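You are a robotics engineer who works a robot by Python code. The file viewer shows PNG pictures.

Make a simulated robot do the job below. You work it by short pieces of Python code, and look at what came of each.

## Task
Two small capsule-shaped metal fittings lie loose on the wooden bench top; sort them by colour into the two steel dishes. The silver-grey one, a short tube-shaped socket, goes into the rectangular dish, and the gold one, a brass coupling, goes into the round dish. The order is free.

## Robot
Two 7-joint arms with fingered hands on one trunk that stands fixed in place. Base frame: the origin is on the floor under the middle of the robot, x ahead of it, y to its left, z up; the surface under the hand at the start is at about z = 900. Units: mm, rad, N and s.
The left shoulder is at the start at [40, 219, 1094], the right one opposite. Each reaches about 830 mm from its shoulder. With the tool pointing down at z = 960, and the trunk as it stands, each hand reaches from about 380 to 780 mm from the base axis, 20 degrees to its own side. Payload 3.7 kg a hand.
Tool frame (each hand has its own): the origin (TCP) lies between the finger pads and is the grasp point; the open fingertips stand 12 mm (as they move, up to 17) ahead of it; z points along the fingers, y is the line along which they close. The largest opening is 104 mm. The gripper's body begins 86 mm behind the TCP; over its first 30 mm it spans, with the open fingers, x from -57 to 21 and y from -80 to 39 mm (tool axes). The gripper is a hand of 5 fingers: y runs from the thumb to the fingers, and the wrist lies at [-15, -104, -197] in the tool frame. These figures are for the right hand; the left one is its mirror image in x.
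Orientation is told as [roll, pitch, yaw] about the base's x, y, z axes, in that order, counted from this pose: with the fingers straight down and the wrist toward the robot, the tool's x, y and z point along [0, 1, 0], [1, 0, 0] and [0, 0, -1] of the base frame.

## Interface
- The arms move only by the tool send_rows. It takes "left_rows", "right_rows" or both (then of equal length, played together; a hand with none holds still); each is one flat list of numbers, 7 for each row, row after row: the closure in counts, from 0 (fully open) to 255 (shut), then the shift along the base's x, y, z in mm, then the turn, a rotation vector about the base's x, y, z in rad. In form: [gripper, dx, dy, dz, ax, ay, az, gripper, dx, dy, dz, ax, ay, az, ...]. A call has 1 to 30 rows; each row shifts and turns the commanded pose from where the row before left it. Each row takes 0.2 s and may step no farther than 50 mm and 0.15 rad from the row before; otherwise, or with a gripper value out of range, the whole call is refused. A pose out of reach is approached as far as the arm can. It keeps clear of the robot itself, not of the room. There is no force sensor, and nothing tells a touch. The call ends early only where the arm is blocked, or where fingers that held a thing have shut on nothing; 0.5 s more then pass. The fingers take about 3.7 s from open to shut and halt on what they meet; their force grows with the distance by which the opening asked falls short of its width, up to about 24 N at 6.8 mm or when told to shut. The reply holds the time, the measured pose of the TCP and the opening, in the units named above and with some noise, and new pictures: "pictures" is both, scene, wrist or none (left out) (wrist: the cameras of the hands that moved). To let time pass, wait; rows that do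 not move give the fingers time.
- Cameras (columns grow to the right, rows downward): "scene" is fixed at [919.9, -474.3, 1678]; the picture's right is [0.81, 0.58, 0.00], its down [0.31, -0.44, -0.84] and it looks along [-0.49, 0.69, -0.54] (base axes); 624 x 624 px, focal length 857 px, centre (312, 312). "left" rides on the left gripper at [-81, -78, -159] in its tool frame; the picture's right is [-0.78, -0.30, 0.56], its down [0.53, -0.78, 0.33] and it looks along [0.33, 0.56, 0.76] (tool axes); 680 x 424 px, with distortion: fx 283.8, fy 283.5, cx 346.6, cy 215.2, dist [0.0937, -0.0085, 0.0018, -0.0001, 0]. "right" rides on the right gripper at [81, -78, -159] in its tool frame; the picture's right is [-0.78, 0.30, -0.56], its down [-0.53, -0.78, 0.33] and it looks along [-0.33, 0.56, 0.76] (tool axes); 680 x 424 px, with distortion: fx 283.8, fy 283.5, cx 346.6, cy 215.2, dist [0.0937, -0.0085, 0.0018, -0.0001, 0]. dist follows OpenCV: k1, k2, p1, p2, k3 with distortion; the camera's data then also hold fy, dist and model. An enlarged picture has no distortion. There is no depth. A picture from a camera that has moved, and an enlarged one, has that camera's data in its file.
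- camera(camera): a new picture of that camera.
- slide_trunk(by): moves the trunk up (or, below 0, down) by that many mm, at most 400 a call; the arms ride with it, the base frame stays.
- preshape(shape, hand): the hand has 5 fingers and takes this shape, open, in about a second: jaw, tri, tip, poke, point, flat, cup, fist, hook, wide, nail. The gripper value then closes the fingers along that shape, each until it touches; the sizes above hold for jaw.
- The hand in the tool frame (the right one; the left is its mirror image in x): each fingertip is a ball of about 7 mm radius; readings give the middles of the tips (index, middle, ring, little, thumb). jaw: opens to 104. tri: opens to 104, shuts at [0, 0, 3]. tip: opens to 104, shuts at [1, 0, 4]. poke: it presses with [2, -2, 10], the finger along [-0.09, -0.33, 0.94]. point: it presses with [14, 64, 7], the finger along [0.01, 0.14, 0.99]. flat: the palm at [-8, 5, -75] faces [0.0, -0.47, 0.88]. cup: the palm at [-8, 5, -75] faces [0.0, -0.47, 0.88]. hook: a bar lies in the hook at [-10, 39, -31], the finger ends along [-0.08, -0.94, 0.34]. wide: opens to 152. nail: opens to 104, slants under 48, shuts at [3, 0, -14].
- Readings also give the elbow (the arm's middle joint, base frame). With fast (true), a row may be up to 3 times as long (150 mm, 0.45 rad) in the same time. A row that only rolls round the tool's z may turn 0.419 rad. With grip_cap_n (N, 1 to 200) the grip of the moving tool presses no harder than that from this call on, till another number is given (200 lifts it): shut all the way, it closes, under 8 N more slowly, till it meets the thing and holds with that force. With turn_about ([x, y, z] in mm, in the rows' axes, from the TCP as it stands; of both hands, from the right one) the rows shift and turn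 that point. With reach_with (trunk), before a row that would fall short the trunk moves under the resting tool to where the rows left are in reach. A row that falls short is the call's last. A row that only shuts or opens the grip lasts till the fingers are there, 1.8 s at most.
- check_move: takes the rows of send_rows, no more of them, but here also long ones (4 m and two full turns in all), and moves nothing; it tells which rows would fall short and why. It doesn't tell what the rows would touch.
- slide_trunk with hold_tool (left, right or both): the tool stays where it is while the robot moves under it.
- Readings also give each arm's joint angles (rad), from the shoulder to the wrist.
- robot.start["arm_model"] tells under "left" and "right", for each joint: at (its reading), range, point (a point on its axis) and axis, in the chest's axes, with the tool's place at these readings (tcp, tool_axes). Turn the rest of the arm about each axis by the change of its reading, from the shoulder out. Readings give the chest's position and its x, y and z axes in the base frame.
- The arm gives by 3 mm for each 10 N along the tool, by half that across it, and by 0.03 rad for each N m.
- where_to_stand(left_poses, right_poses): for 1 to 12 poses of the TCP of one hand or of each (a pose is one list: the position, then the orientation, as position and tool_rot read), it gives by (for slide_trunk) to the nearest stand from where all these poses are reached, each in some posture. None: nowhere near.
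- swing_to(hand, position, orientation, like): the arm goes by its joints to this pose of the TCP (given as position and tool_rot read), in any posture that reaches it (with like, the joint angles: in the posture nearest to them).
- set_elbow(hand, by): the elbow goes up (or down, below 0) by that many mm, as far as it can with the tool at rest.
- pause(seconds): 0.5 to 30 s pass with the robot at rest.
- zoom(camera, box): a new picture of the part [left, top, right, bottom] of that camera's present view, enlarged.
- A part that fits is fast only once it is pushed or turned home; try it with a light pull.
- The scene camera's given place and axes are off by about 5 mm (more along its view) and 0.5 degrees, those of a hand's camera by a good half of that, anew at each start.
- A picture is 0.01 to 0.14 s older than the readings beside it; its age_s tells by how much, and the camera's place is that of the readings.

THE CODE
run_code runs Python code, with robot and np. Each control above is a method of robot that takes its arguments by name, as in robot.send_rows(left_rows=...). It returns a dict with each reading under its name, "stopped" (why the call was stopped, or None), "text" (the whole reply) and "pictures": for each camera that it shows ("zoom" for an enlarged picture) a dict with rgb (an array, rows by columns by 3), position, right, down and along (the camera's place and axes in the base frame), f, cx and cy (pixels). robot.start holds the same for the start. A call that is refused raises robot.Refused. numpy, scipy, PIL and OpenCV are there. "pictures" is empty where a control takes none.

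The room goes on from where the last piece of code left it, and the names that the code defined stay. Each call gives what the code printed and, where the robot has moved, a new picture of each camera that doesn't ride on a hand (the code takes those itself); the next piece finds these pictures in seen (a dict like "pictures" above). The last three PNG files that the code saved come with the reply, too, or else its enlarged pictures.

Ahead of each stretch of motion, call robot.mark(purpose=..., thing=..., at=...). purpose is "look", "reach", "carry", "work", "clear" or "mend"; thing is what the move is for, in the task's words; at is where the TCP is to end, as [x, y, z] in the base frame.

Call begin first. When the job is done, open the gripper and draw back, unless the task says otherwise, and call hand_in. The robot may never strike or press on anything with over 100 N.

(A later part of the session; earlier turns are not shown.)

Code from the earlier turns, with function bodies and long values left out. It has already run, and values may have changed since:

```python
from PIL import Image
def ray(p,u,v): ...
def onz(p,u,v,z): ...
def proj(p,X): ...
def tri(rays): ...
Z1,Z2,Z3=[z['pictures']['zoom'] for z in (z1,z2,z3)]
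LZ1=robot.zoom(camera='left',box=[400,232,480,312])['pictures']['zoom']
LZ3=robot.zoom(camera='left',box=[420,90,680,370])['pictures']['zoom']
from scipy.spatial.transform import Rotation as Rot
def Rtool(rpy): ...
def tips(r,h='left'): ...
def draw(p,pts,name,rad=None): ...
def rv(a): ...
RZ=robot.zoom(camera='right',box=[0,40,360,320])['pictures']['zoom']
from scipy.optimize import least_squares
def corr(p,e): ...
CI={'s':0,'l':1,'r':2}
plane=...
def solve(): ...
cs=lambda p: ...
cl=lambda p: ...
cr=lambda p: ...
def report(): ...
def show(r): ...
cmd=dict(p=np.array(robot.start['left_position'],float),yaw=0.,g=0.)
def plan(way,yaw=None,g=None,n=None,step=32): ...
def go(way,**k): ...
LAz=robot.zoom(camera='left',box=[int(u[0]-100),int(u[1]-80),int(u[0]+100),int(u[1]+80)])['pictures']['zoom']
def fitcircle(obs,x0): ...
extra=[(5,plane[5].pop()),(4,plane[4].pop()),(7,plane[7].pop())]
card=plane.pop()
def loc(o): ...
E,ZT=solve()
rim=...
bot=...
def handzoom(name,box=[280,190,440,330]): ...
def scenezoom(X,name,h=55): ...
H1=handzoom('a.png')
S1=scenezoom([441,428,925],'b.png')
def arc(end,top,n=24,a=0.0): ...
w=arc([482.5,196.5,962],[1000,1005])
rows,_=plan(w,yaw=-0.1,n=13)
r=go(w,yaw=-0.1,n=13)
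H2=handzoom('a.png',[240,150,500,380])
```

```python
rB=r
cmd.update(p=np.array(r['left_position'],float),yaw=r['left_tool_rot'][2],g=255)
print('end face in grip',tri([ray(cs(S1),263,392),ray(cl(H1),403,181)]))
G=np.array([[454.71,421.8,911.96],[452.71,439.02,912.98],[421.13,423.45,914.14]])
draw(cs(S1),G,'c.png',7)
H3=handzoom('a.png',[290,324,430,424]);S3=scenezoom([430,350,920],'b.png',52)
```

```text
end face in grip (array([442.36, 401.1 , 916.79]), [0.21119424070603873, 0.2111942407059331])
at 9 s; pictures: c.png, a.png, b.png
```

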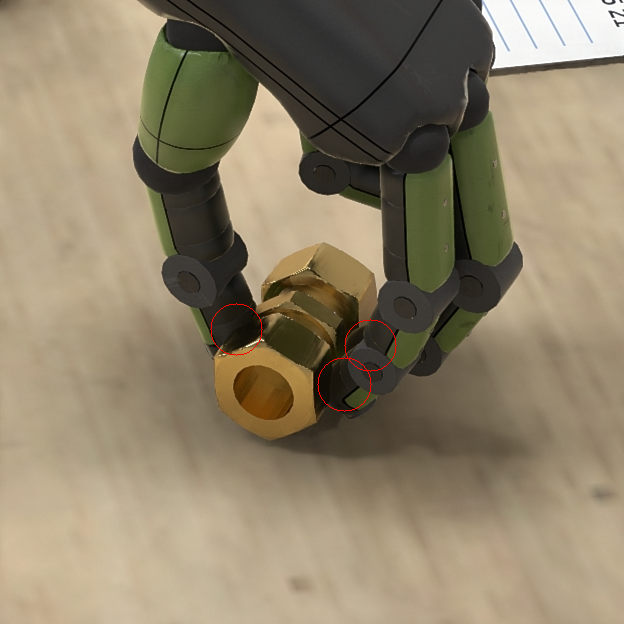

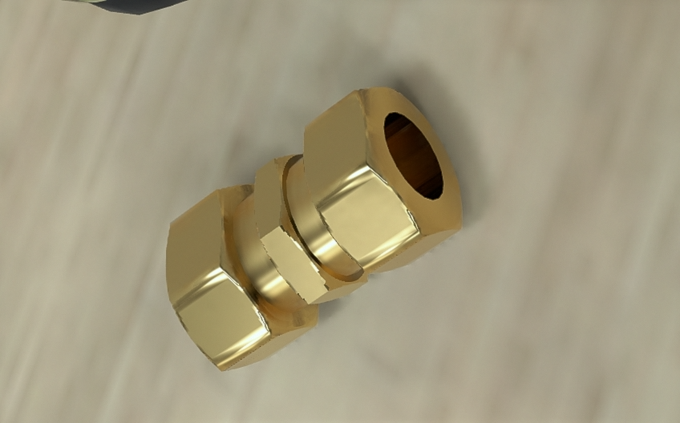

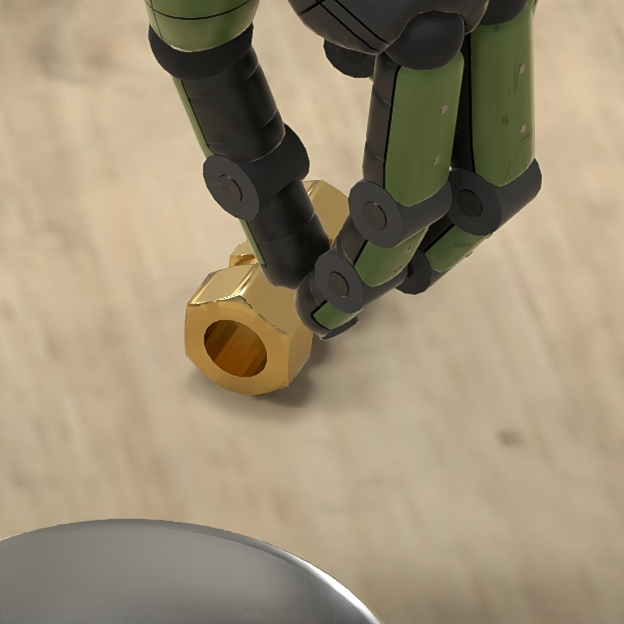

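```python
def mp(s,R,a): return np.array([R*np.sin(np.radians(a)),s,R*np.cos(np.radians(a))])
def fitpose(obs,x0):
    def f(x):
        M=Rot.from_euler('yxz',x[3:]).as_matrix();r=[]
        for p,u,v,m in obs:
            o,d=ray(p,u,v);r+=list(np.cross(x[:3]+M@m-o,d))
        return r
    s=least_squares(f,x0);print(s.x[:3],'roll,tilt,yaw deg',np.degrees(s.x[3:]),'res',np.linalg.norm(s.fun.reshape(-1,3),axis=1));return s.x
print('end now',tri([ray(cs(S3),235,348),ray(cl(H3),413,156)]))
print('top near',tri([ray(cs(S3),240,296),ray(cl(H3),367,165)]),'top far',tri([ray(cs(S3),321,180),ray(cl(H3),171,301)]))
for uv in [(367,165),(316,205),(280,227),(260,239),(220,266),(171,301)]: print(onz(cl(H3),*uv,928))
xn=fitpose([(cs(S3),235,348,mp(-26,0,0)),(cl(H3),413,156,mp(-26,0,0)),(cs(S3),240,296,mp(-25,15.4,0)),(cl(H3),367,165,mp(-25,15.4,0)),(cs(S3),321,180,mp(25,15.4,0)),(cl(H3),171,301,mp(25,15.4,0)),(cl(H3),419,235,mp(-25,15.4,-60)),(cl(H3),222,371,mp(25,15.4,-60)),(cl(H3),360,89,mp(-25,15.4,60)),(cl(H3),220,266,mp(10.5,15.4,0)),(cl(H3),280,227,mp(-3,14,0)),(cl(H3),260,239,mp(3,14,0))],[425,355,913,0,0,0])
xg=fitpose([(cs(S1),263,392,mp(-26,0,0)),(cl(H1),403,181,mp(-26,0,0)),(cs(S1),263,339,mp(-25,15.4,0)),(cl(H1),361,177,mp(-25,15.4,0)),(cs(S1),322,243,mp(25,15.4,0)),(cl(H1),409,240,mp(-25,15.4,-60)),(cl(H1),352,127,mp(-25,15.4,60)),(cl(H1),230,258,mp(10.5,15.4,0)),(cl(H1),283,232,mp(-3,14,0)),(cl(H1),264,241,mp(3,14,0)),(cs(S1),313,372,mp(-25,15.4,60)),(cs(S1),374,274,mp(25,15.4,60))],[440,427,915,0,0,0])
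print((G-xg[:3])@Rot.from_euler('yxz',xg[3:]).as_matrix())
print('knots',onz(cl(H2),295,50,ZT),onz(cl(H2),378,60,ZT),loc(plane[4][1]),loc(plane[6][1]))
```

```text
end now (array([417.56, 334.75, 914.07]), [0.26365315525075783, 0.2636531552506089])
top near (array([417.4 , 336.52, 928.36]), [0.3091305696005497, 0.30913056960084]) top far (array([409.73, 384.32, 929.36]), [0.3664267243378442, 0.36642672433790047])
[417.29 336.41 928.  ]
[414.71 348.82 928.  ]
[413.78 357.42 928.  ]
[413.29 362.26 928.  ]
[411.84 372.28 928.  ]
[409.72 384.95 928.  ]
[413.33 360.2  913.49] roll,tilt,yaw deg [ 1.35 -0.86  9.17] res [0.55 0.05 0.42 0.52 0.51 0.49 0.61 0.47 0.84 0.76 0.33 0.7 ]
[437.38 426.63 915.47] roll,tilt,yaw deg [-6.46 -2.93 11.14] res [0.15 0.27 0.45 0.46 0.77 0.44 0.65 0.96 0.23 1.06 0.32 0.14]
[[ 15.53  -7.9   -5.71]
 [ 17.1    9.31  -3.97]
 [-16.6    0.09   0.54]]
knots [613.64 304.75 899.89] [569.52 259.92 899.89] [613.15 307.42 899.89] [568.12 262.03 899.89]
at 9 s; pictures: none, as the robot has not moved
```

```python
yawC=xn[5]-np.pi/2
rows,_=plan([[413.3,360.2,955]],yaw=yawC,g=62,n=14)
c=robot.check_move(left_rows=rows+[62,0,0,-39,0,0,0, 62,0,0,55,0,0,0, 62,68,-164,0,0,0,0.3, 62,0,0,-48,0,0,0]);print(c['text'])
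if 'every row is in reach' in c['text']:
    robot.mark(purpose='mend',thing='gold brass coupling',at=[413.3,360.2,916])
    r=go([[413.3,360.2,955]],yaw=yawC,g=62,n=14)
    H4=handzoom('a.png',[290,180,470,350]);S4=scenezoom([413,360,935],'b.png',60)
    M=Rot.from_euler('yxz',xn[3:]).as_matrix()
    pts=[xn[:3]+M@mp(s,R,a) for s in (-25,25) for R,a in [(15.4,0),(15.4,-60)]]
    draw(cl(H4),pts+list(tips(r)),'a.png',1);draw(cs(S4),pts+list(tips(r)),'b.png',1)
```

```text
every row is in reach
left fingertips at the last pose, as now bent (base frame): [[477.0, 187.0, 920.0], [492.0, 195.0, 921.0], [500.0, 214.0, 981.0], [509.0, 220.0, 986.0], [477.0, 204.0, 922.0]]
time_s 12.4
stopped None
left_position [413.1, 361.1, 956.9]
left_tool_rot [-0.002, 0.0, -1.415]
left_width 78.7
left_fingertips [[-8.8, 45.5, 3.2], [8.2, 45.7, 3.7], [25.5, -7.9, -54.8], [37.2, -7.5, -63.0], [-0.4, -46.8, 2.8]]
left_joint angles [-0.7, 1.887, 0.679, 1.621, 2.423, -1.29, -1.276]
left_elbow [125.0, 515.3, 1170.0]
[[ 411.46  314.78  953.72]
 [ 428.28  317.22  953.18]
 [ 437.17  372.88 1011.65]
 [ 448.81  374.3  1019.83]
 [ 405.44  407.27  954.1 ]]
at 12 s; pictures: scene, a.png, b.png
```

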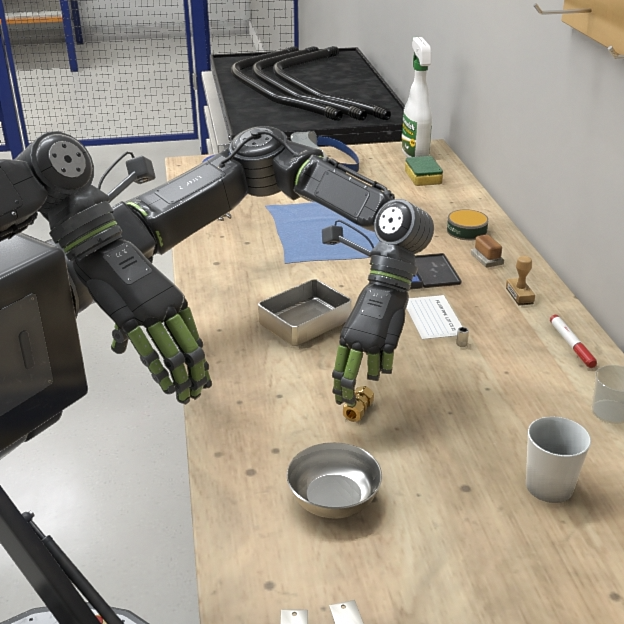

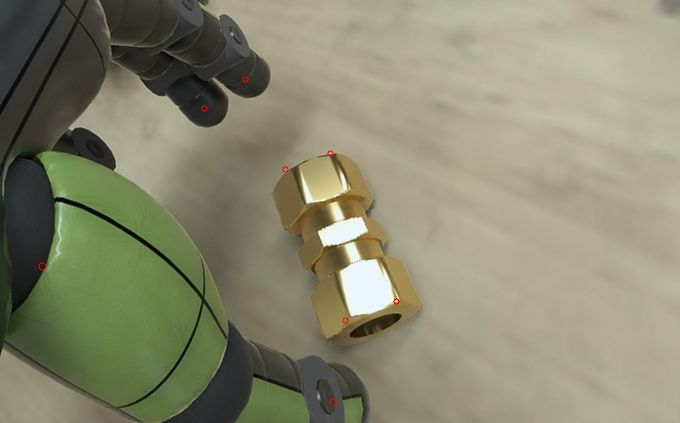

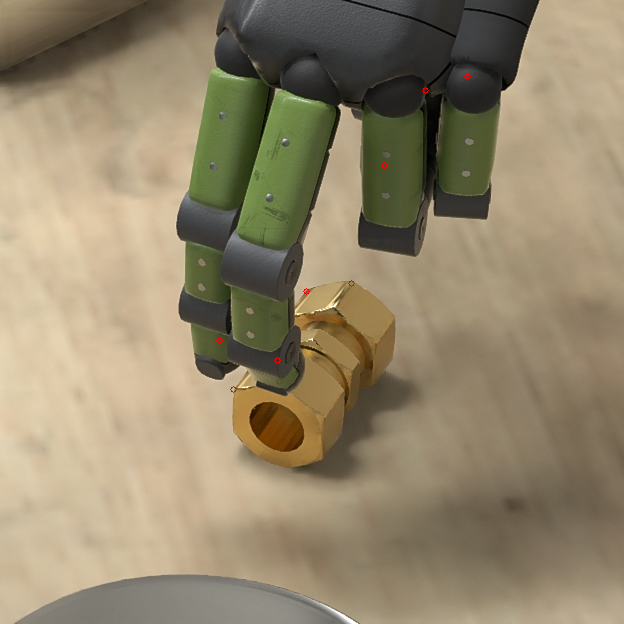

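```python
robot.mark(purpose='mend',thing='gold brass coupling',at=[413.4,360.2,915.5])
r=go([[413.4,360.2,915.5]],n=3)
r=robot.send_rows(left_rows=[255,0,0,0,0,0,0],grip_cap_n=16);cmd['g']=255;show(r);rG=r
H5=handzoom('a.png',[280,180,440,340]);S5=scenezoom([413,360,925],'b.png')
```

```text
time_s 13.4
stopped None
left_position [413.3, 361.4, 916.0]
left_tool_rot [-0.005, -0.001, -1.412]
left_width 78.7
left_fingertips [[-8.8, 45.5, 3.2], [8.2, 45.7, 3.7], [25.5, -7.9, -54.8], [37.2, -7.5, -63.0], [-0.4, -46.8, 2.8]]
left_joint angles [-0.775, 1.871, 0.651, 1.641, 2.41, -1.203, -1.332]
left_elbow [127.0, 518.8, 1158.0]
[[411.79 315.08 912.89]
 [428.61 317.57 912.3 ]
 [437.49 373.33 970.66]
 [449.15 374.8  978.81]
 [405.49 407.54 913.16]]
time_s 15.5
stopped None
left_position [413.3, 361.2, 916.2]
left_tool_rot [-0.005, -0.001, -1.412]
left_width 43.7
left_fingertips [[-8.8, 28.0, 4.0], [9.1, 27.6, 4.1], [24.8, -6.9, -60.8], [35.6, -7.6, -66.5], [0.0, -33.4, 2.8]]
left_joint angles [-0.773, 1.869, 0.651, 1.641, 2.41, -1.203, -1.332]
left_elbow [127.0, 518.8, 1158.0]
[[409.02 332.15 912.27]
 [426.63 335.38 912.08]
 [436.99 372.04 976.87]
 [447.57 374.45 982.51]
 [408.01 394.17 913.37]]
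at 16 s; pictures: scene, a.png, b.png
```

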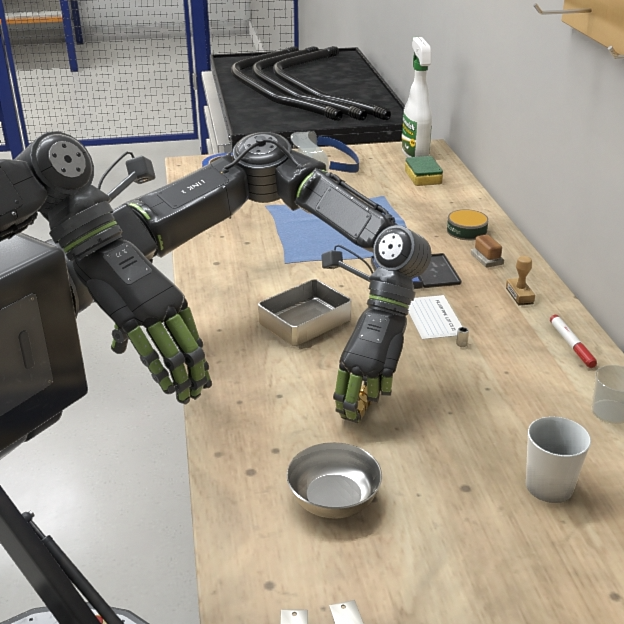

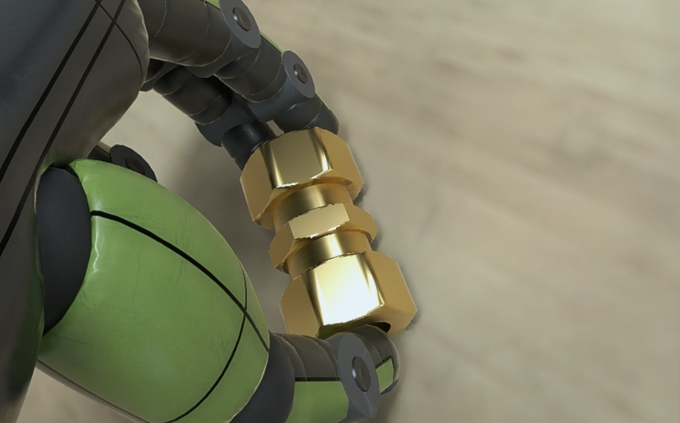

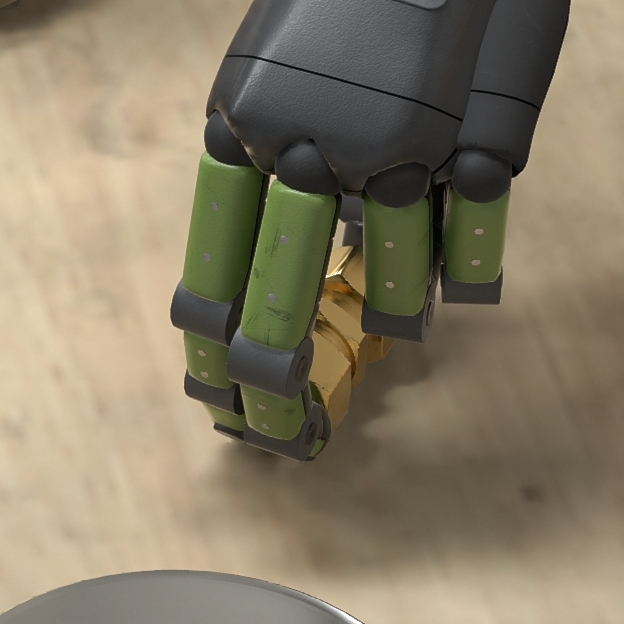

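```python
robot.mark(purpose='carry',thing='gold brass coupling',at=[482,195,924])
r=robot.send_rows(left_rows=[255,0,0,5,0,0,0, 255,0,0,8,0,0,0, 255,0,0,8,0,0,0]);cmd['p']=cmd['p']+[0,0,21];show(r)
H6=handzoom('a.png',[280,180,440,340]);S6=scenezoom([413,360,935],'b.png')
```

```text
time_s 16.6
stopped None
left_position [414.2, 362.3, 938.4]
left_tool_rot [-0.005, -0.001, -1.412]
left_width 43.6
left_fingertips [[-8.8, 28.0, 4.0], [8.2, 28.4, 4.0], [24.7, -4.3, -65.8], [37.1, -5.2, -71.3], [0.0, -33.4, 2.8]]
left_joint angles [-0.733, 1.88, 0.663, 1.63, 2.417, -1.246, -1.304]
left_elbow [122.4, 519.7, 1163.4]
[[ 409.92  333.25  934.47]
 [ 426.77  335.55  934.39]
 [ 438.22  370.57 1004.07]
 [ 450.35  373.43 1009.51]
 [ 408.91  395.27  935.57]]
at 17 s; pictures: scene, a.png, b.png
```

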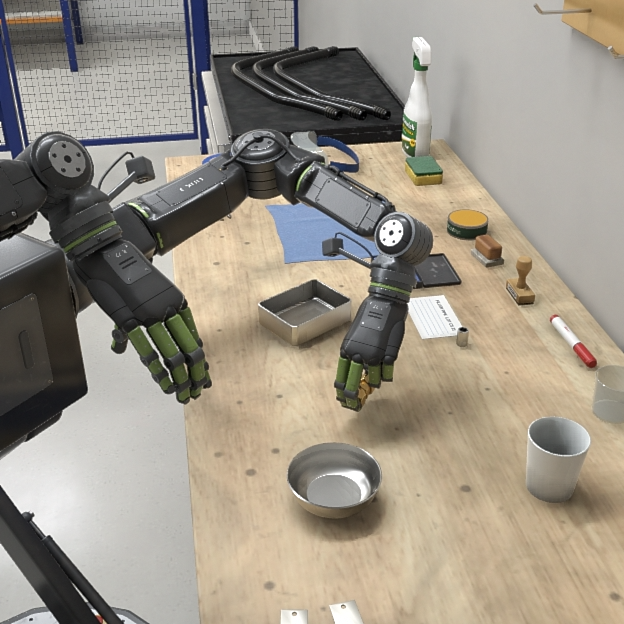

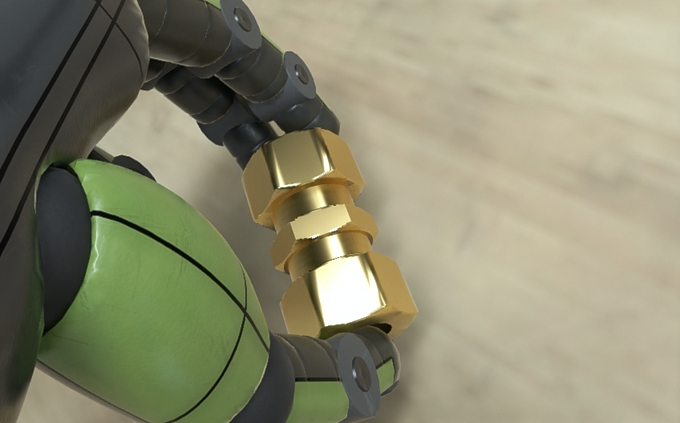

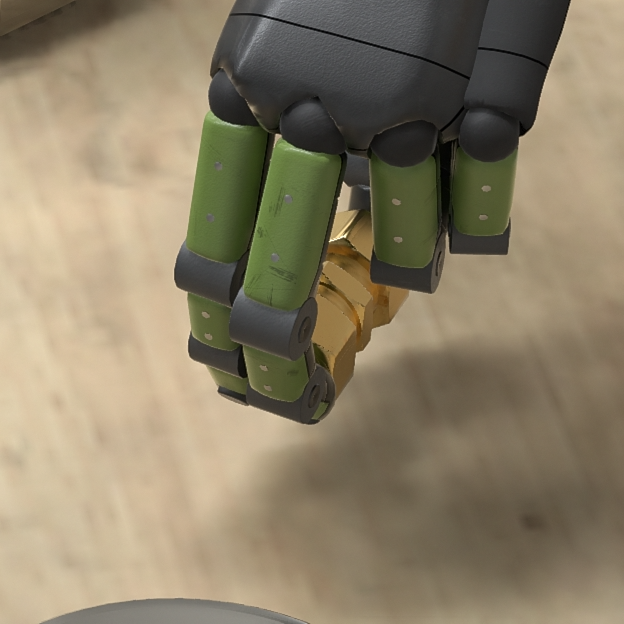

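```python
w=arc([481.8,195,952],[985,992]);print(np.array(w)[::2])
r=go(w,yaw=-1.3,n=13)
H7=handzoom('a.png',[240,150,500,380]);S7=scenezoom([482,196,945],'b.png',70)
```

```text
[[413.75 359.36 942.35]
 [416.34 353.1  952.73]
 [421.07 341.68 961.36]
 [427.46 326.24 968.21]
 [435.04 307.93 973.26]
 [443.33 287.9  976.5 ]
 [451.87 267.3  977.91]
 [460.16 247.27 977.46]
 [467.74 228.96 975.14]
 [474.13 213.52 970.93]
 [478.86 202.1  964.81]
 [481.45 195.84 956.76]]
time_s 19.7
stopped None
left_position [480.5, 195.9, 954.1]
left_tool_rot [-0.004, -0.002, -1.299]
left_width 43.6
left_fingertips [[-8.8, 28.0, 4.0], [8.2, 28.4, 4.0], [25.0, -4.0, -66.2], [37.1, -5.2, -71.3], [-1.1, -33.3, 3.6]]
left_joint angles [-0.89, 2.304, 0.78, 1.677, 2.536, -0.853, -0.962]
left_elbow [220.1, 447.4, 1223.7]
[[ 479.53  166.55  950.19]
 [ 496.01  170.73  950.12]
 [ 503.73  206.66 1020.19]
 [ 515.08  211.08 1025.24]
 [ 470.49  227.67  950.44]]
at 20 s; pictures: scene, a.png, b.png
```

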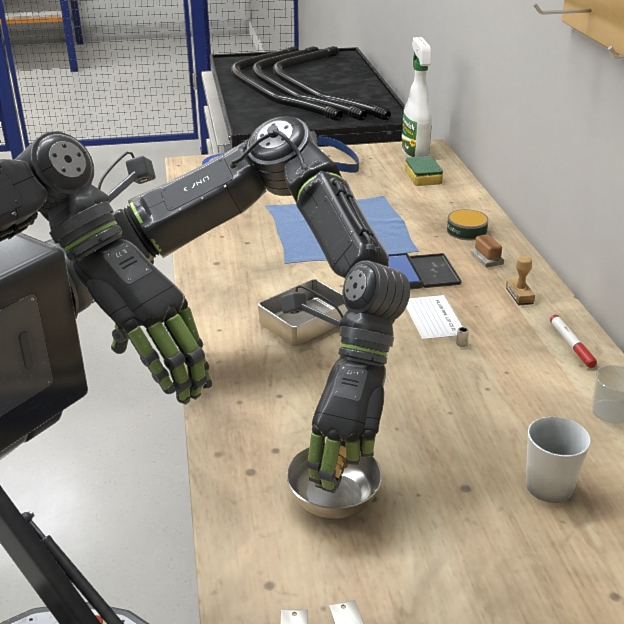

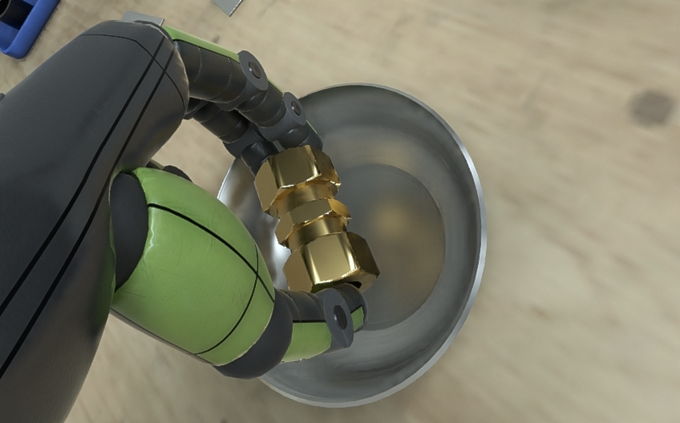

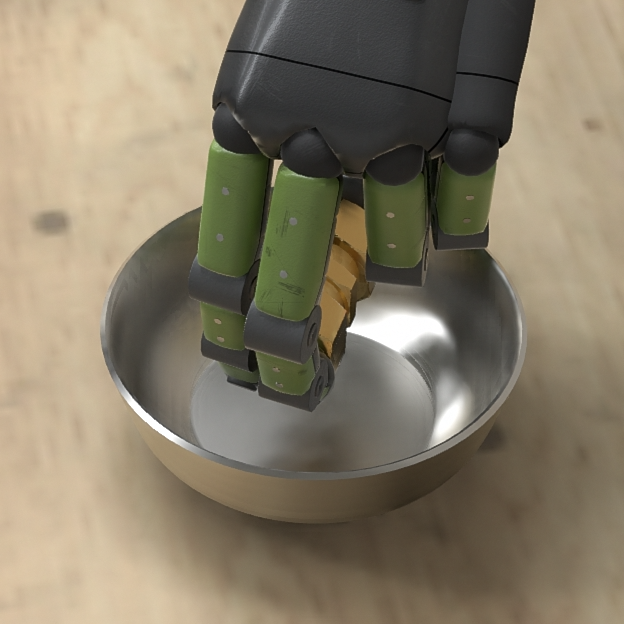

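```python
r=go([[482.2,195,922]],n=4)
robot.mark(purpose='clear',thing='gold brass coupling',at=[481.7,197,960])
r=robot.send_rows(left_rows=[100,0,0,0,0,0,0]);cmd['g']=100;show(r)
H8=handzoom('a.png',[240,150,500,380]);S8=scenezoom([482,196,945],'b.png',70)
if r['left_width']>56:
    r=go([[481.7,197,960]],n=3)
    robot.mark(purpose='reach',thing='silver-grey socket',at=[457,603,917])
    w=arc([456.5,602.7,965],[1005,1010])
    rows,_=plan(w,yaw=0.25,g=150,n=16);c=robot.check_move(left_rows=rows);print(c['text'])
    if 'every row is in reach' in c['text']:
        r=go(w,yaw=0.25,g=150,n=16)
        H9=handzoom('a.png',[290,190,450,340]);S9=scenezoom([457,603,935],'b.png',52);S10=scenezoom([482,196,930],'c.png',70)
```

```text
time_s 20.9
stopped None
left_position [483.5, 198.2, 923.6]
left_tool_rot [-0.006, -0.002, -1.298]
left_width 43.6
left_fingertips [[-8.8, 28.0, 4.0], [8.2, 28.4, 4.0], [25.0, -4.0, -66.2], [37.1, -5.2, -71.3], [-1.1, -33.3, 3.6]]
left_joint angles [-0.953, 2.299, 0.773, 1.682, 2.515, -0.798, -0.99]
left_elbow [226.7, 448.7, 1208.6]
[[482.55 168.85 919.71]
 [499.03 173.05 919.61]
 [506.84 209.02 989.64]
 [518.2  213.46 994.67]
 [473.45 229.96 919.94]]
time_s 22.6
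stopped None
left_position [482.6, 196.7, 927.2]
left_tool_rot [-0.002, -0.006, -1.294]
left_width 62.8
left_fingertips [[-9.1, 39.1, 3.9], [9.0, 37.7, 3.1], [25.5, -6.9, -55.7], [35.3, -7.8, -62.0], [1.1, -36.0, 3.5]]
left_joint angles [-0.949, 2.299, 0.777, 1.682, 2.517, -0.799, -0.988]
left_elbow [228.5, 446.9, 1210.6]
[[484.53 156.58 923.55]
 [501.56 162.88 924.31]
 [505.26 210.66 982.81]
 [514.44 214.24 989.08]
 [473.82 231.61 923.48]]
time_s 24.4
stopped None
left_position [482.2, 199.6, 962.2]
left_tool_rot [-0.006, -0.004, -1.296]
left_width 65.4
left_fingertips [[-9.1, 39.1, 3.9], [8.2, 38.8, 3.2], [24.9, -7.1, -55.1], [36.3, -7.5, -62.4], [-0.4, -40.1, 2.5]]
left_joint angles [-0.883, 2.295, 0.794, 1.665, 2.529, -0.881, -0.955]
left_elbow [218.9, 447.5, 1223.0]
[[ 484.03  159.48  958.51]
 [ 500.61  164.46  959.11]
 [ 504.5   213.49 1017.12]
 [ 515.4   217.01 1024.35]
 [ 470.92  238.07  959.54]]
every row is in reach
left fingertips at the last pose, as now bent (base frame): [[496.0, 604.0, 962.0], [492.0, 622.0, 962.0], [443.0, 626.0, 1021.0], [439.0, 637.0, 1028.0], [417.0, 594.0, 963.0]]
time_s 28.0
stopped None
left_position [456.2, 605.0, 965.6]
left_tool_rot [-0.007, -0.002, 0.25]
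left_width 43.2
left_fingertips [[-8.5, 28.0, 4.1], [8.7, 28.8, 4.0], [24.9, -7.1, -55.1], [36.3, -7.5, -62.4], [0.2, -30.3, 3.1]]
left_joint angles [-0.054, 1.876, -0.087, 1.417, 1.836, -0.834, 0.103]
left_elbow [65.3, 522.5, 1185.9]
[[ 485.45  603.67  961.62]
 [ 481.97  620.53  961.6 ]
 [ 442.96  627.72 1020.51]
 [ 439.72  638.71 1027.73]
 [ 426.8   597.68  962.44]]
at 28 s; pictures: scene, a.png, b.png, c.png
```

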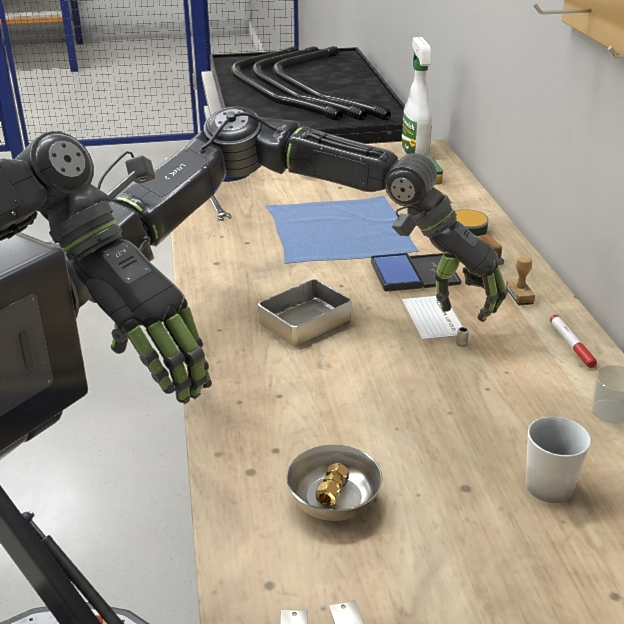

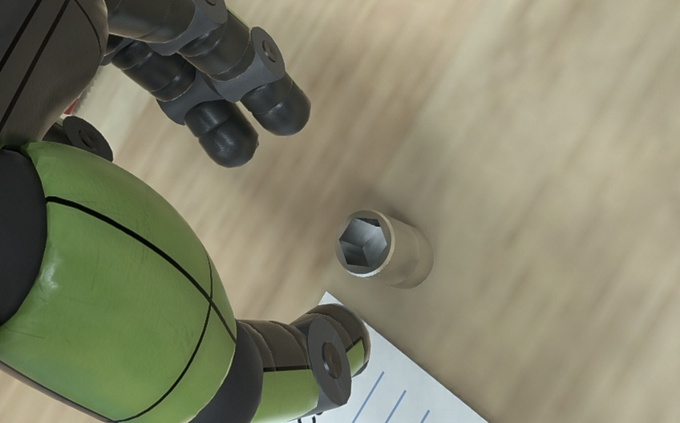

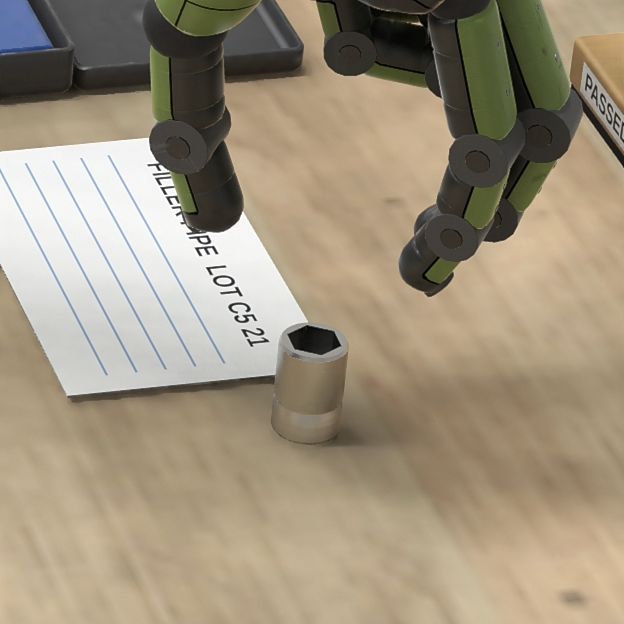

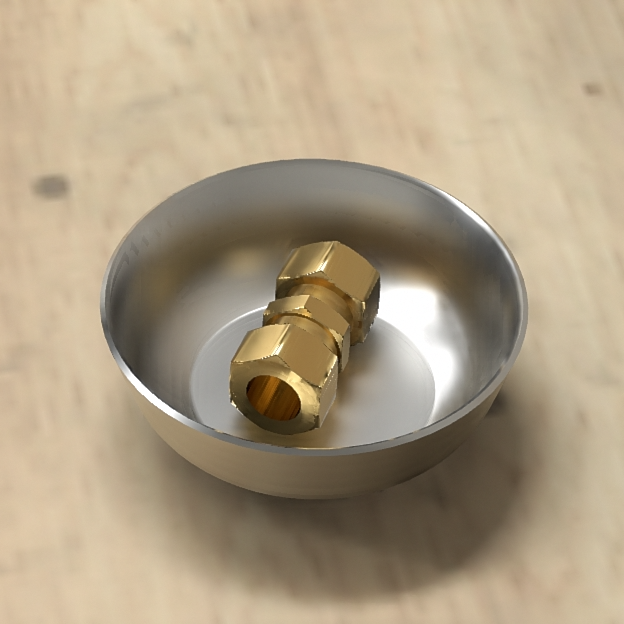

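```python
print('top',tri([ray(cs(S9),314,340),ray(cl(H9),364,242)]))
print('base',tri([ray(cs(S9),307,426),ray(cl(H9),405,257)]),onz(cl(H9),405,257,ZT))
print('card corner',onz(cl(H9),327,291,ZT))
print('bowl now',fitcircle([(cs(S10),*q) for q in [(100,306),(528,310),(315,158),(320,456),(160,407),(470,410)]],[481,197,940,59]))
D=scenezoom([208,515,920],'a.png',55)
draw(cl(H9),tips(r),'b.png',7)
```

```text
top (array([457.27, 602.39, 927.76]), [0.37046879471683725, 0.37046879471712874])
base (array([457.7 , 603.14, 899.81]), [0.30544494889889173, 0.3054449488990952]) [457.44 602.86 899.89]
card corner [453.02 630.77 899.89]
bowl now (array([ 921.75, -473.1 , 1682.74,    0.  ]), np.float64(1.2776492065762635e-05))
at 28 s; pictures: a.png, b.png
```

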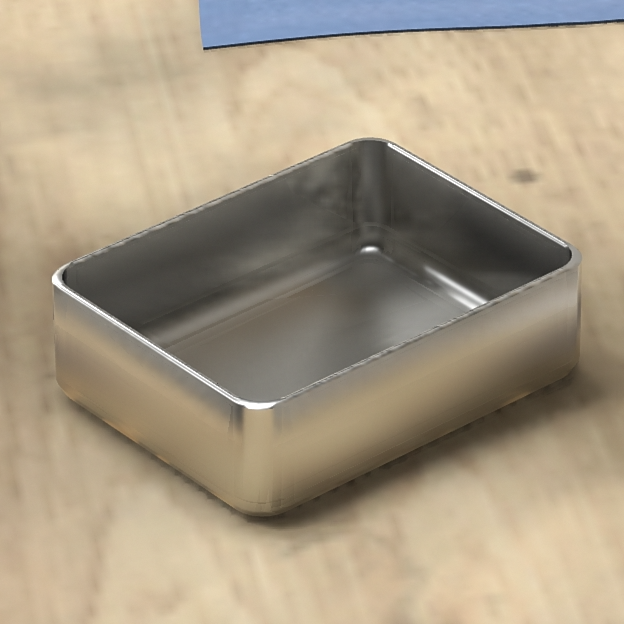

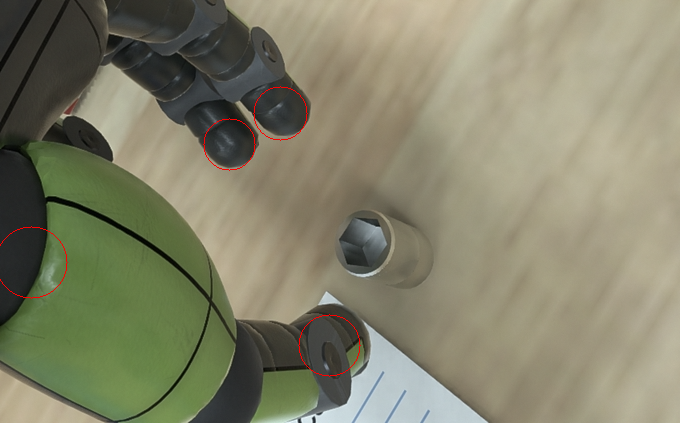

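```python
r=go([[457.2,600.7,917]],n=4)
e=np.array(r['left_position'])-[457.0,602.6,917.5];print(e)
if np.linalg.norm(e[:2])<2.2:
    r=robot.send_rows(left_rows=[255,0,0,0,0,0,0],grip_cap_n=8);cmd['g']=255;show(r)
H10=handzoom('a.png',[290,190,450,340]);S11=scenezoom([457,603,935],'b.png',52)
```

```text
time_s 29.3
stopped None
left_position [457.2, 601.4, 917.8]
left_tool_rot [-0.002, -0.001, 0.249]
left_width 43.2
left_fingertips [[-8.5, 28.0, 4.1], [8.7, 28.8, 4.0], [24.9, -7.1, -55.1], [36.3, -7.5, -62.4], [0.2, -30.3, 3.1]]
left_joint angles [-0.117, 1.831, -0.12, 1.452, 1.772, -0.726, 0.148]
left_elbow [67.1, 524.9, 1168.3]
[[486.44 600.06 913.75]
 [482.97 616.92 913.81]
 [444.1  623.88 972.84]
 [440.89 634.84 980.12]
 [427.79 594.12 914.67]]
[ 0.2 -1.2  0.3]
time_s 31.4
stopped None
left_position [457.2, 601.7, 918.1]
left_tool_rot [-0.004, -0.002, 0.25]
left_width 10.8
left_fingertips [[-8.6, 5.8, 3.8], [9.3, 10.9, 3.7], [24.5, -8.1, -59.9], [36.0, -8.3, -65.4], [-0.2, -14.3, 1.3]]
left_joint angles [-0.115, 1.831, -0.12, 1.452, 1.772, -0.726, 0.148]
left_elbow [67.1, 524.9, 1168.3]
[[464.96 594.79 914.35]
 [465.47 613.4  914.38]
 [443.12 623.64 977.89]
 [440.06 634.75 983.34]
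 [443.4  597.96 916.77]]
at 31 s; pictures: scene, a.png, b.png
```

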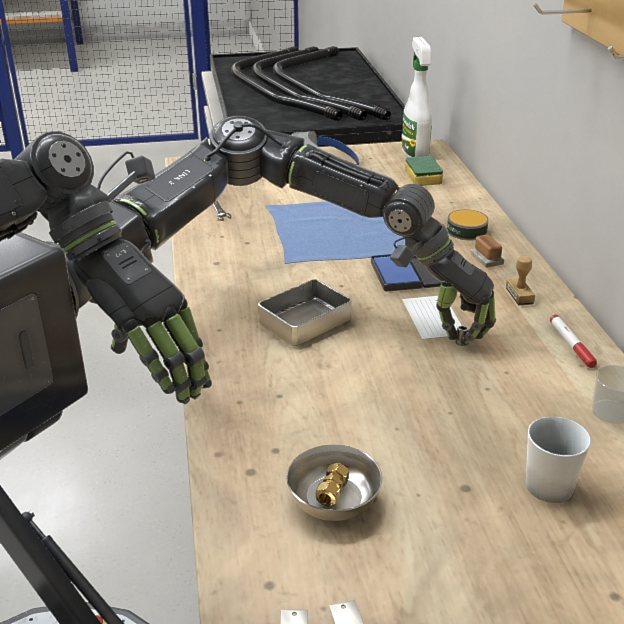

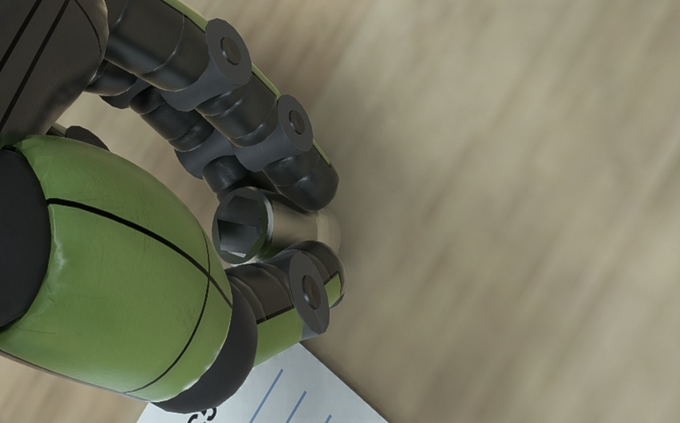

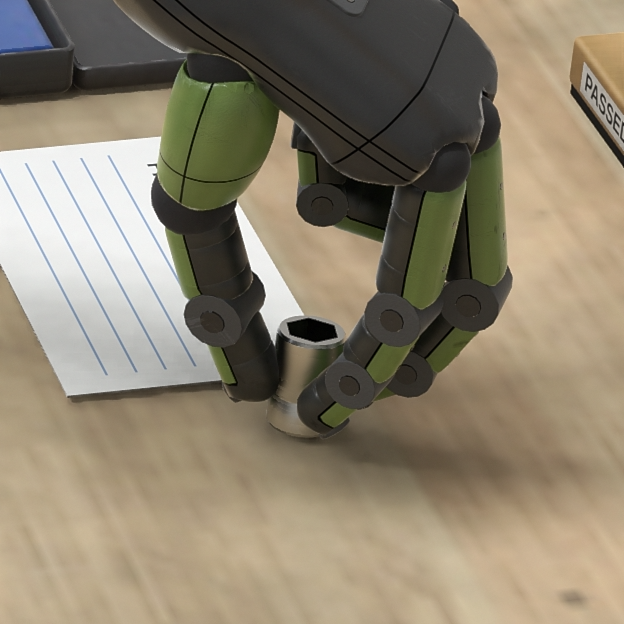

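```python
print(onz(cs(D),261,517,ZT+1))
for h in (35,38,41):
    C=np.array([onz(cs(D),*uv,ZT+h) for uv in [(52,278),(372,137),(581,256),(258,408)]]);print(h,C,C.mean(0))
robot.mark(purpose='carry',thing='silver-grey socket',at=[210,513,922])
r=robot.send_rows(left_rows=[255,0,0,6,0,0,0, 255,0,0,8,0,0,0, 255,0,0,8,0,0,0]);cmd['p']=cmd['p']+[0,0,22];show(r)
H11=handzoom('a.png',[290,190,450,340]);S12=scenezoom([457,603,935],'b.png',52)
w=arc([210,512,958],[992,998]);print(np.array(w)[::2])
rows,_=plan(w,yaw=0.7,n=15);print(robot.check_move(left_rows=rows+[255,0,0,-37,0,0,0])['text'])
```

```text
[240.78 441.96 900.89]
35 [[147.06 467.02 934.89]
 [176.44 588.6  934.89]
 [267.41 566.43 934.89]
 [237.74 445.41 934.89]] [207.16 516.87 934.89]
38 [[150.17 463.24 937.89]
 [179.43 584.34 937.89]
 [270.04 562.26 937.89]
 [240.48 441.73 937.89]] [210.03 512.89 937.89]
41 [[153.28 459.47 940.89]
 [182.42 580.08 940.89]
 [272.66 558.09 940.89]
 [243.23 438.04 940.89]] [212.9  508.92 940.89]
time_s 32.3
stopped None
left_position [457.6, 601.7, 939.5]
left_tool_rot [-0.002, -0.004, 0.25]
left_width 10.5
left_fingertips [[-9.2, 4.8, 3.7], [9.3, 10.9, 3.7], [24.9, -5.9, -65.8], [37.2, -6.7, -69.7], [-1.7, -14.1, 1.7]]
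left_joint angles [-0.08, 1.85, -0.113, 1.445, 1.792, -0.773, 0.134]
left_elbow [68.0, 524.3, 1177.4]
[[ 464.54  593.97  935.84]
 [ 465.88  613.4   935.83]
 [ 445.44  624.43 1005.23]
 [ 441.6   636.15 1009.1 ]
 [ 444.37  596.56  937.75]]
[[455.95 600.25 945.38]
 [446.58 596.89 956.67]
 [429.48 590.75 966.01]
 [406.38 582.46 973.41]
 [378.98 572.63 978.85]
 [349.01 561.88 982.35]
 [318.19 550.82 983.91]
 [288.22 540.07 983.54]
 [260.82 530.24 981.24]
 [237.72 521.95 977.  ]
 [220.62 515.81 970.84]
 [211.25 512.45 962.76]]
every row is in reach
left fingertips at the last pose, as now bent (base frame): [[220.0, 510.0, 918.0], [212.0, 527.0, 918.0], [189.0, 528.0, 987.0], [181.0, 537.0, 992.0], [200.0, 503.0, 920.0]]
at 32 s; pictures: scene, a.png, b.png
```

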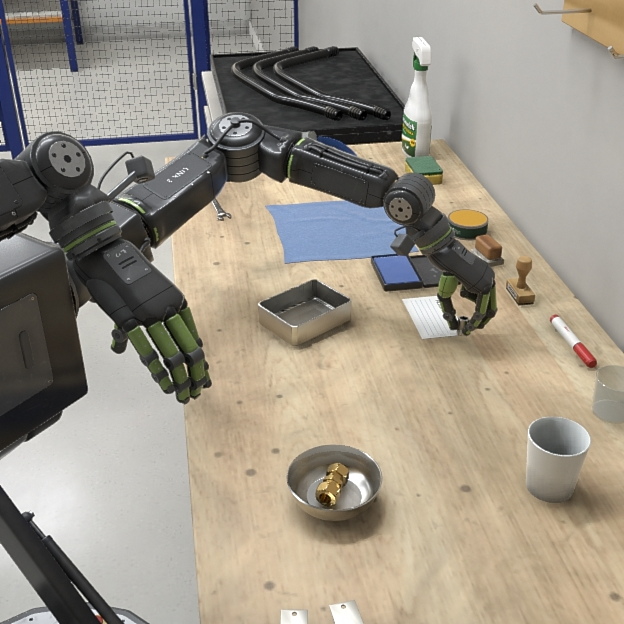

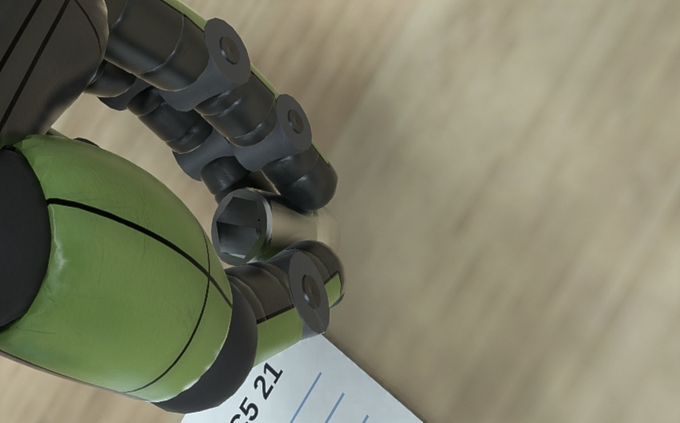

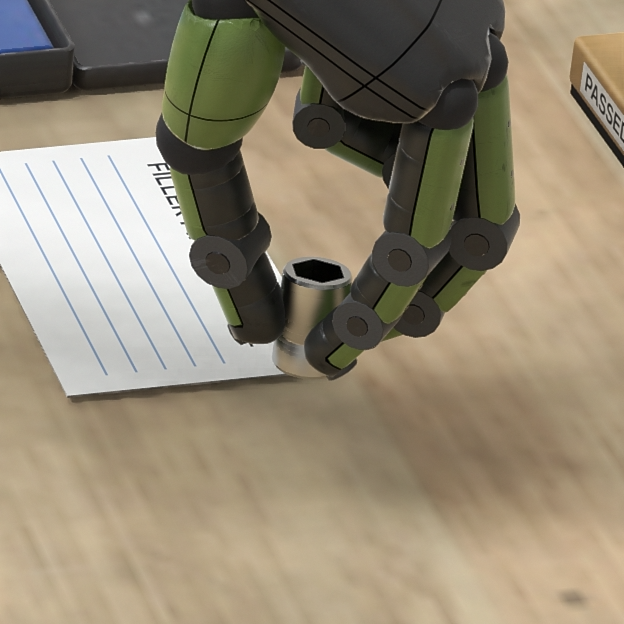

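```python
r=go(w,yaw=0.7,n=15)
H12=handzoom('a.png',[220,130,520,400]);S13=scenezoom([210,513,935],'b.png',55)
```

```text
time_s 36.5
stopped None
left_position [209.3, 513.2, 958.7]
left_tool_rot [-0.001, 0.006, 0.704]
left_width 10.1
left_fingertips [[-7.9, 6.2, 2.4], [9.3, 10.9, 3.7], [25.1, -3.7, -66.2], [37.2, -6.7, -69.7], [-0.7, -15.1, 1.1]]
left_joint angles [1.086, 2.471, -1.145, 2.402, 1.407, -0.906, 0.899]
left_elbow [-165.0, 430.7, 1211.0]
[[ 219.13  511.18  956.27]
 [ 211.57  527.33  954.93]
 [ 190.49  530.25 1024.9 ]
 [ 180.39  537.54 1028.4 ]
 [ 198.24  502.89  957.69]]
at 37 s; pictures: scene, a.png, b.png
```

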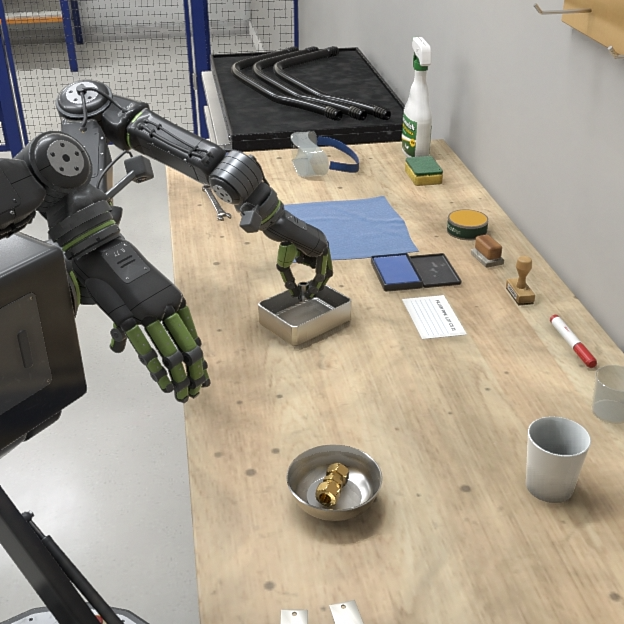

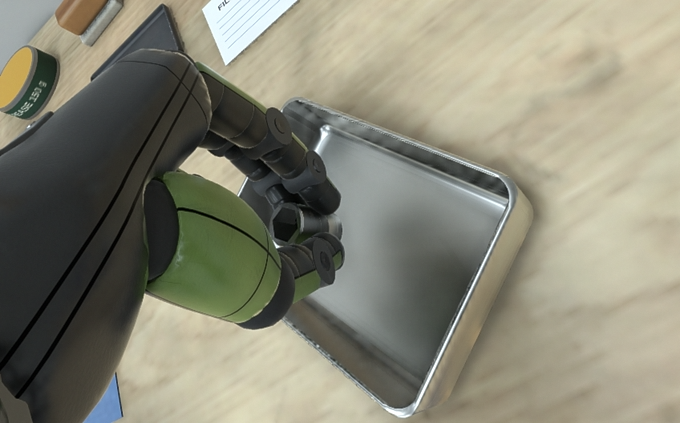

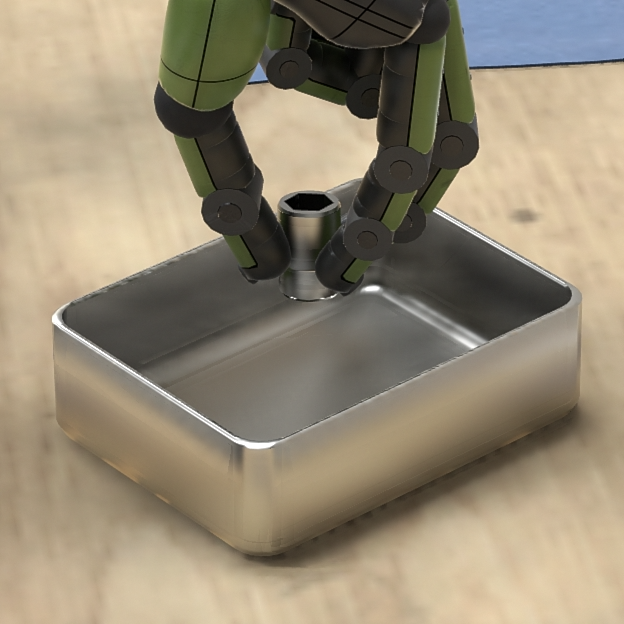

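```python
print('rim',tri([ray(cs(S13),258,446),ray(cl(H12),515,184)]),tri([ray(cs(S13),579,295),ray(cl(H12),291,98)]),tri([ray(cs(S13),54,317),ray(cl(H12),404,416)]))
print('socket top',tri([ray(cs(S13),309,202),ray(cl(H12),287,224)]))
for z in (902,905,908,911): print(z,onz(cs(S13),371,289,z),onz(cl(H12),326,129,z))
```

```text
rim (array([242.9 , 439.95, 940.76]), [0.9326761843827323, 0.9326761843827108]) (array([272.41, 557.79, 941.57]), [0.37080165181773916, 0.37080165181766517]) (array([151.39, 463.96, 938.27]), [0.8086786952821255, 0.8086786952823795])
socket top (array([206.93, 513.96, 972.13]), [0.44786193290126514, 0.4478619329014604])
902 [183.26 578.31 902.  ] [268.89 558.99 902.  ]
905 [186.1  574.27 905.  ] [268.   556.82 905.  ]
908 [188.94 570.23 908.  ] [267.12 554.65 908.  ]
911 [191.78 566.19 911.  ] [266.24 552.48 911.  ]
at 37 s; pictures: none, as the robot has not moved
```

```python
robot.mark(purpose='carry',thing='silver-grey socket',at=[210.5,512,918])
r=go([[210.5,511,917.5]],n=5)
robot.mark(purpose='clear',thing='silver-grey socket',at=[290,510,1080])
r=robot.send_rows(left_rows=[168,0,0,0,0,0,0]);cmd['g']=168;show(r)
S14=scenezoom([210,513,935],'a.png',55)
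if r['left_width']>28:
    w=[[210.5,511,970],[216,511,1000],[235,511,1032],[290,510,1080]]
    rows,_=plan(w,yaw=0.55,n=9)
    for i,g in zip(range(4,9),(150,130,110,90,70)): rows[7*i]=g
    c=robot.check_move(left_rows=rows);print(c['text'])
    if 'every row is in reach' in c['text']:
        r=robot.send_rows(left_rows=rows);show(r)
        S15=scenezoom([210,513,935],'b.png',55);S16=scenezoom([482,196,930],'c.png',70)
```

```text
time_s 38.0
stopped None
left_position [210.3, 510.7, 919.3]
left_tool_rot [-0.001, 0.004, 0.703]
left_width 10.1
left_fingertips [[-8.0, 6.7, 3.4], [9.3, 10.9, 3.7], [25.1, -3.7, -66.2], [37.2, -6.7, -69.7], [-0.4, -14.3, 1.5]]
left_joint angles [1.168, 2.409, -1.319, 2.433, 1.206, -0.902, 0.99]
left_elbow [-163.3, 446.6, 1182.0]
[[220.58 508.92 915.88]
 [212.59 524.83 915.55]
 [191.41 527.68 985.49]
 [181.31 534.98 988.99]
 [199.65 501.14 917.86]]
time_s 39.5
stopped None
left_position [211.3, 512.0, 917.8]
left_tool_rot [-0.001, 0.006, 0.704]
left_width 36.6
left_fingertips [[-9.1, 24.9, 4.1], [9.1, 25.1, 4.1], [25.4, -6.4, -56.2], [36.3, -8.4, -60.9], [0.0, -25.6, 2.1]]
left_joint angles [1.168, 2.409, -1.323, 2.433, 1.203, -0.902, 0.993]
left_elbow [-165.6, 445.4, 1184.3]
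[[236.15 521.16 913.56]
 [224.53 535.16 913.54]
 [190.2  527.48 974.01]
 [181.64 534.52 978.71]
 [191.78 495.42 915.85]]
every row is in reach
left fingertips at the last pose, as now bent (base frame): [[316.0, 516.0, 1077.0], [306.0, 531.0, 1077.0], [270.0, 528.0, 1137.0], [264.0, 537.0, 1143.0], [268.0, 498.0, 1079.0]]
time_s 41.9
stopped None
left_position [289.8, 510.8, 1081.2]
left_tool_rot [-0.005, 0.004, 0.556]
left_width 72.7
left_fingertips [[-9.0, 44.5, 4.2], [8.0, 44.9, 4.0], [25.4, -6.4, -56.2], [36.3, -8.4, -60.9], [-0.7, -46.0, 3.1]]
left_joint angles [1.037, 2.1, -0.583, 2.072, 1.644, -1.381, 0.712]
left_elbow [-77.6, 499.4, 1182.6]
[[ 332.34  526.62 1076.87]
 [ 323.71  541.27 1076.98]
 [ 271.    529.35 1137.3 ]
 [ 263.55  537.59 1141.95]
 [ 251.1   485.91 1078.29]]
at 42 s; pictures: scene, a.png, b.png, c.png
```

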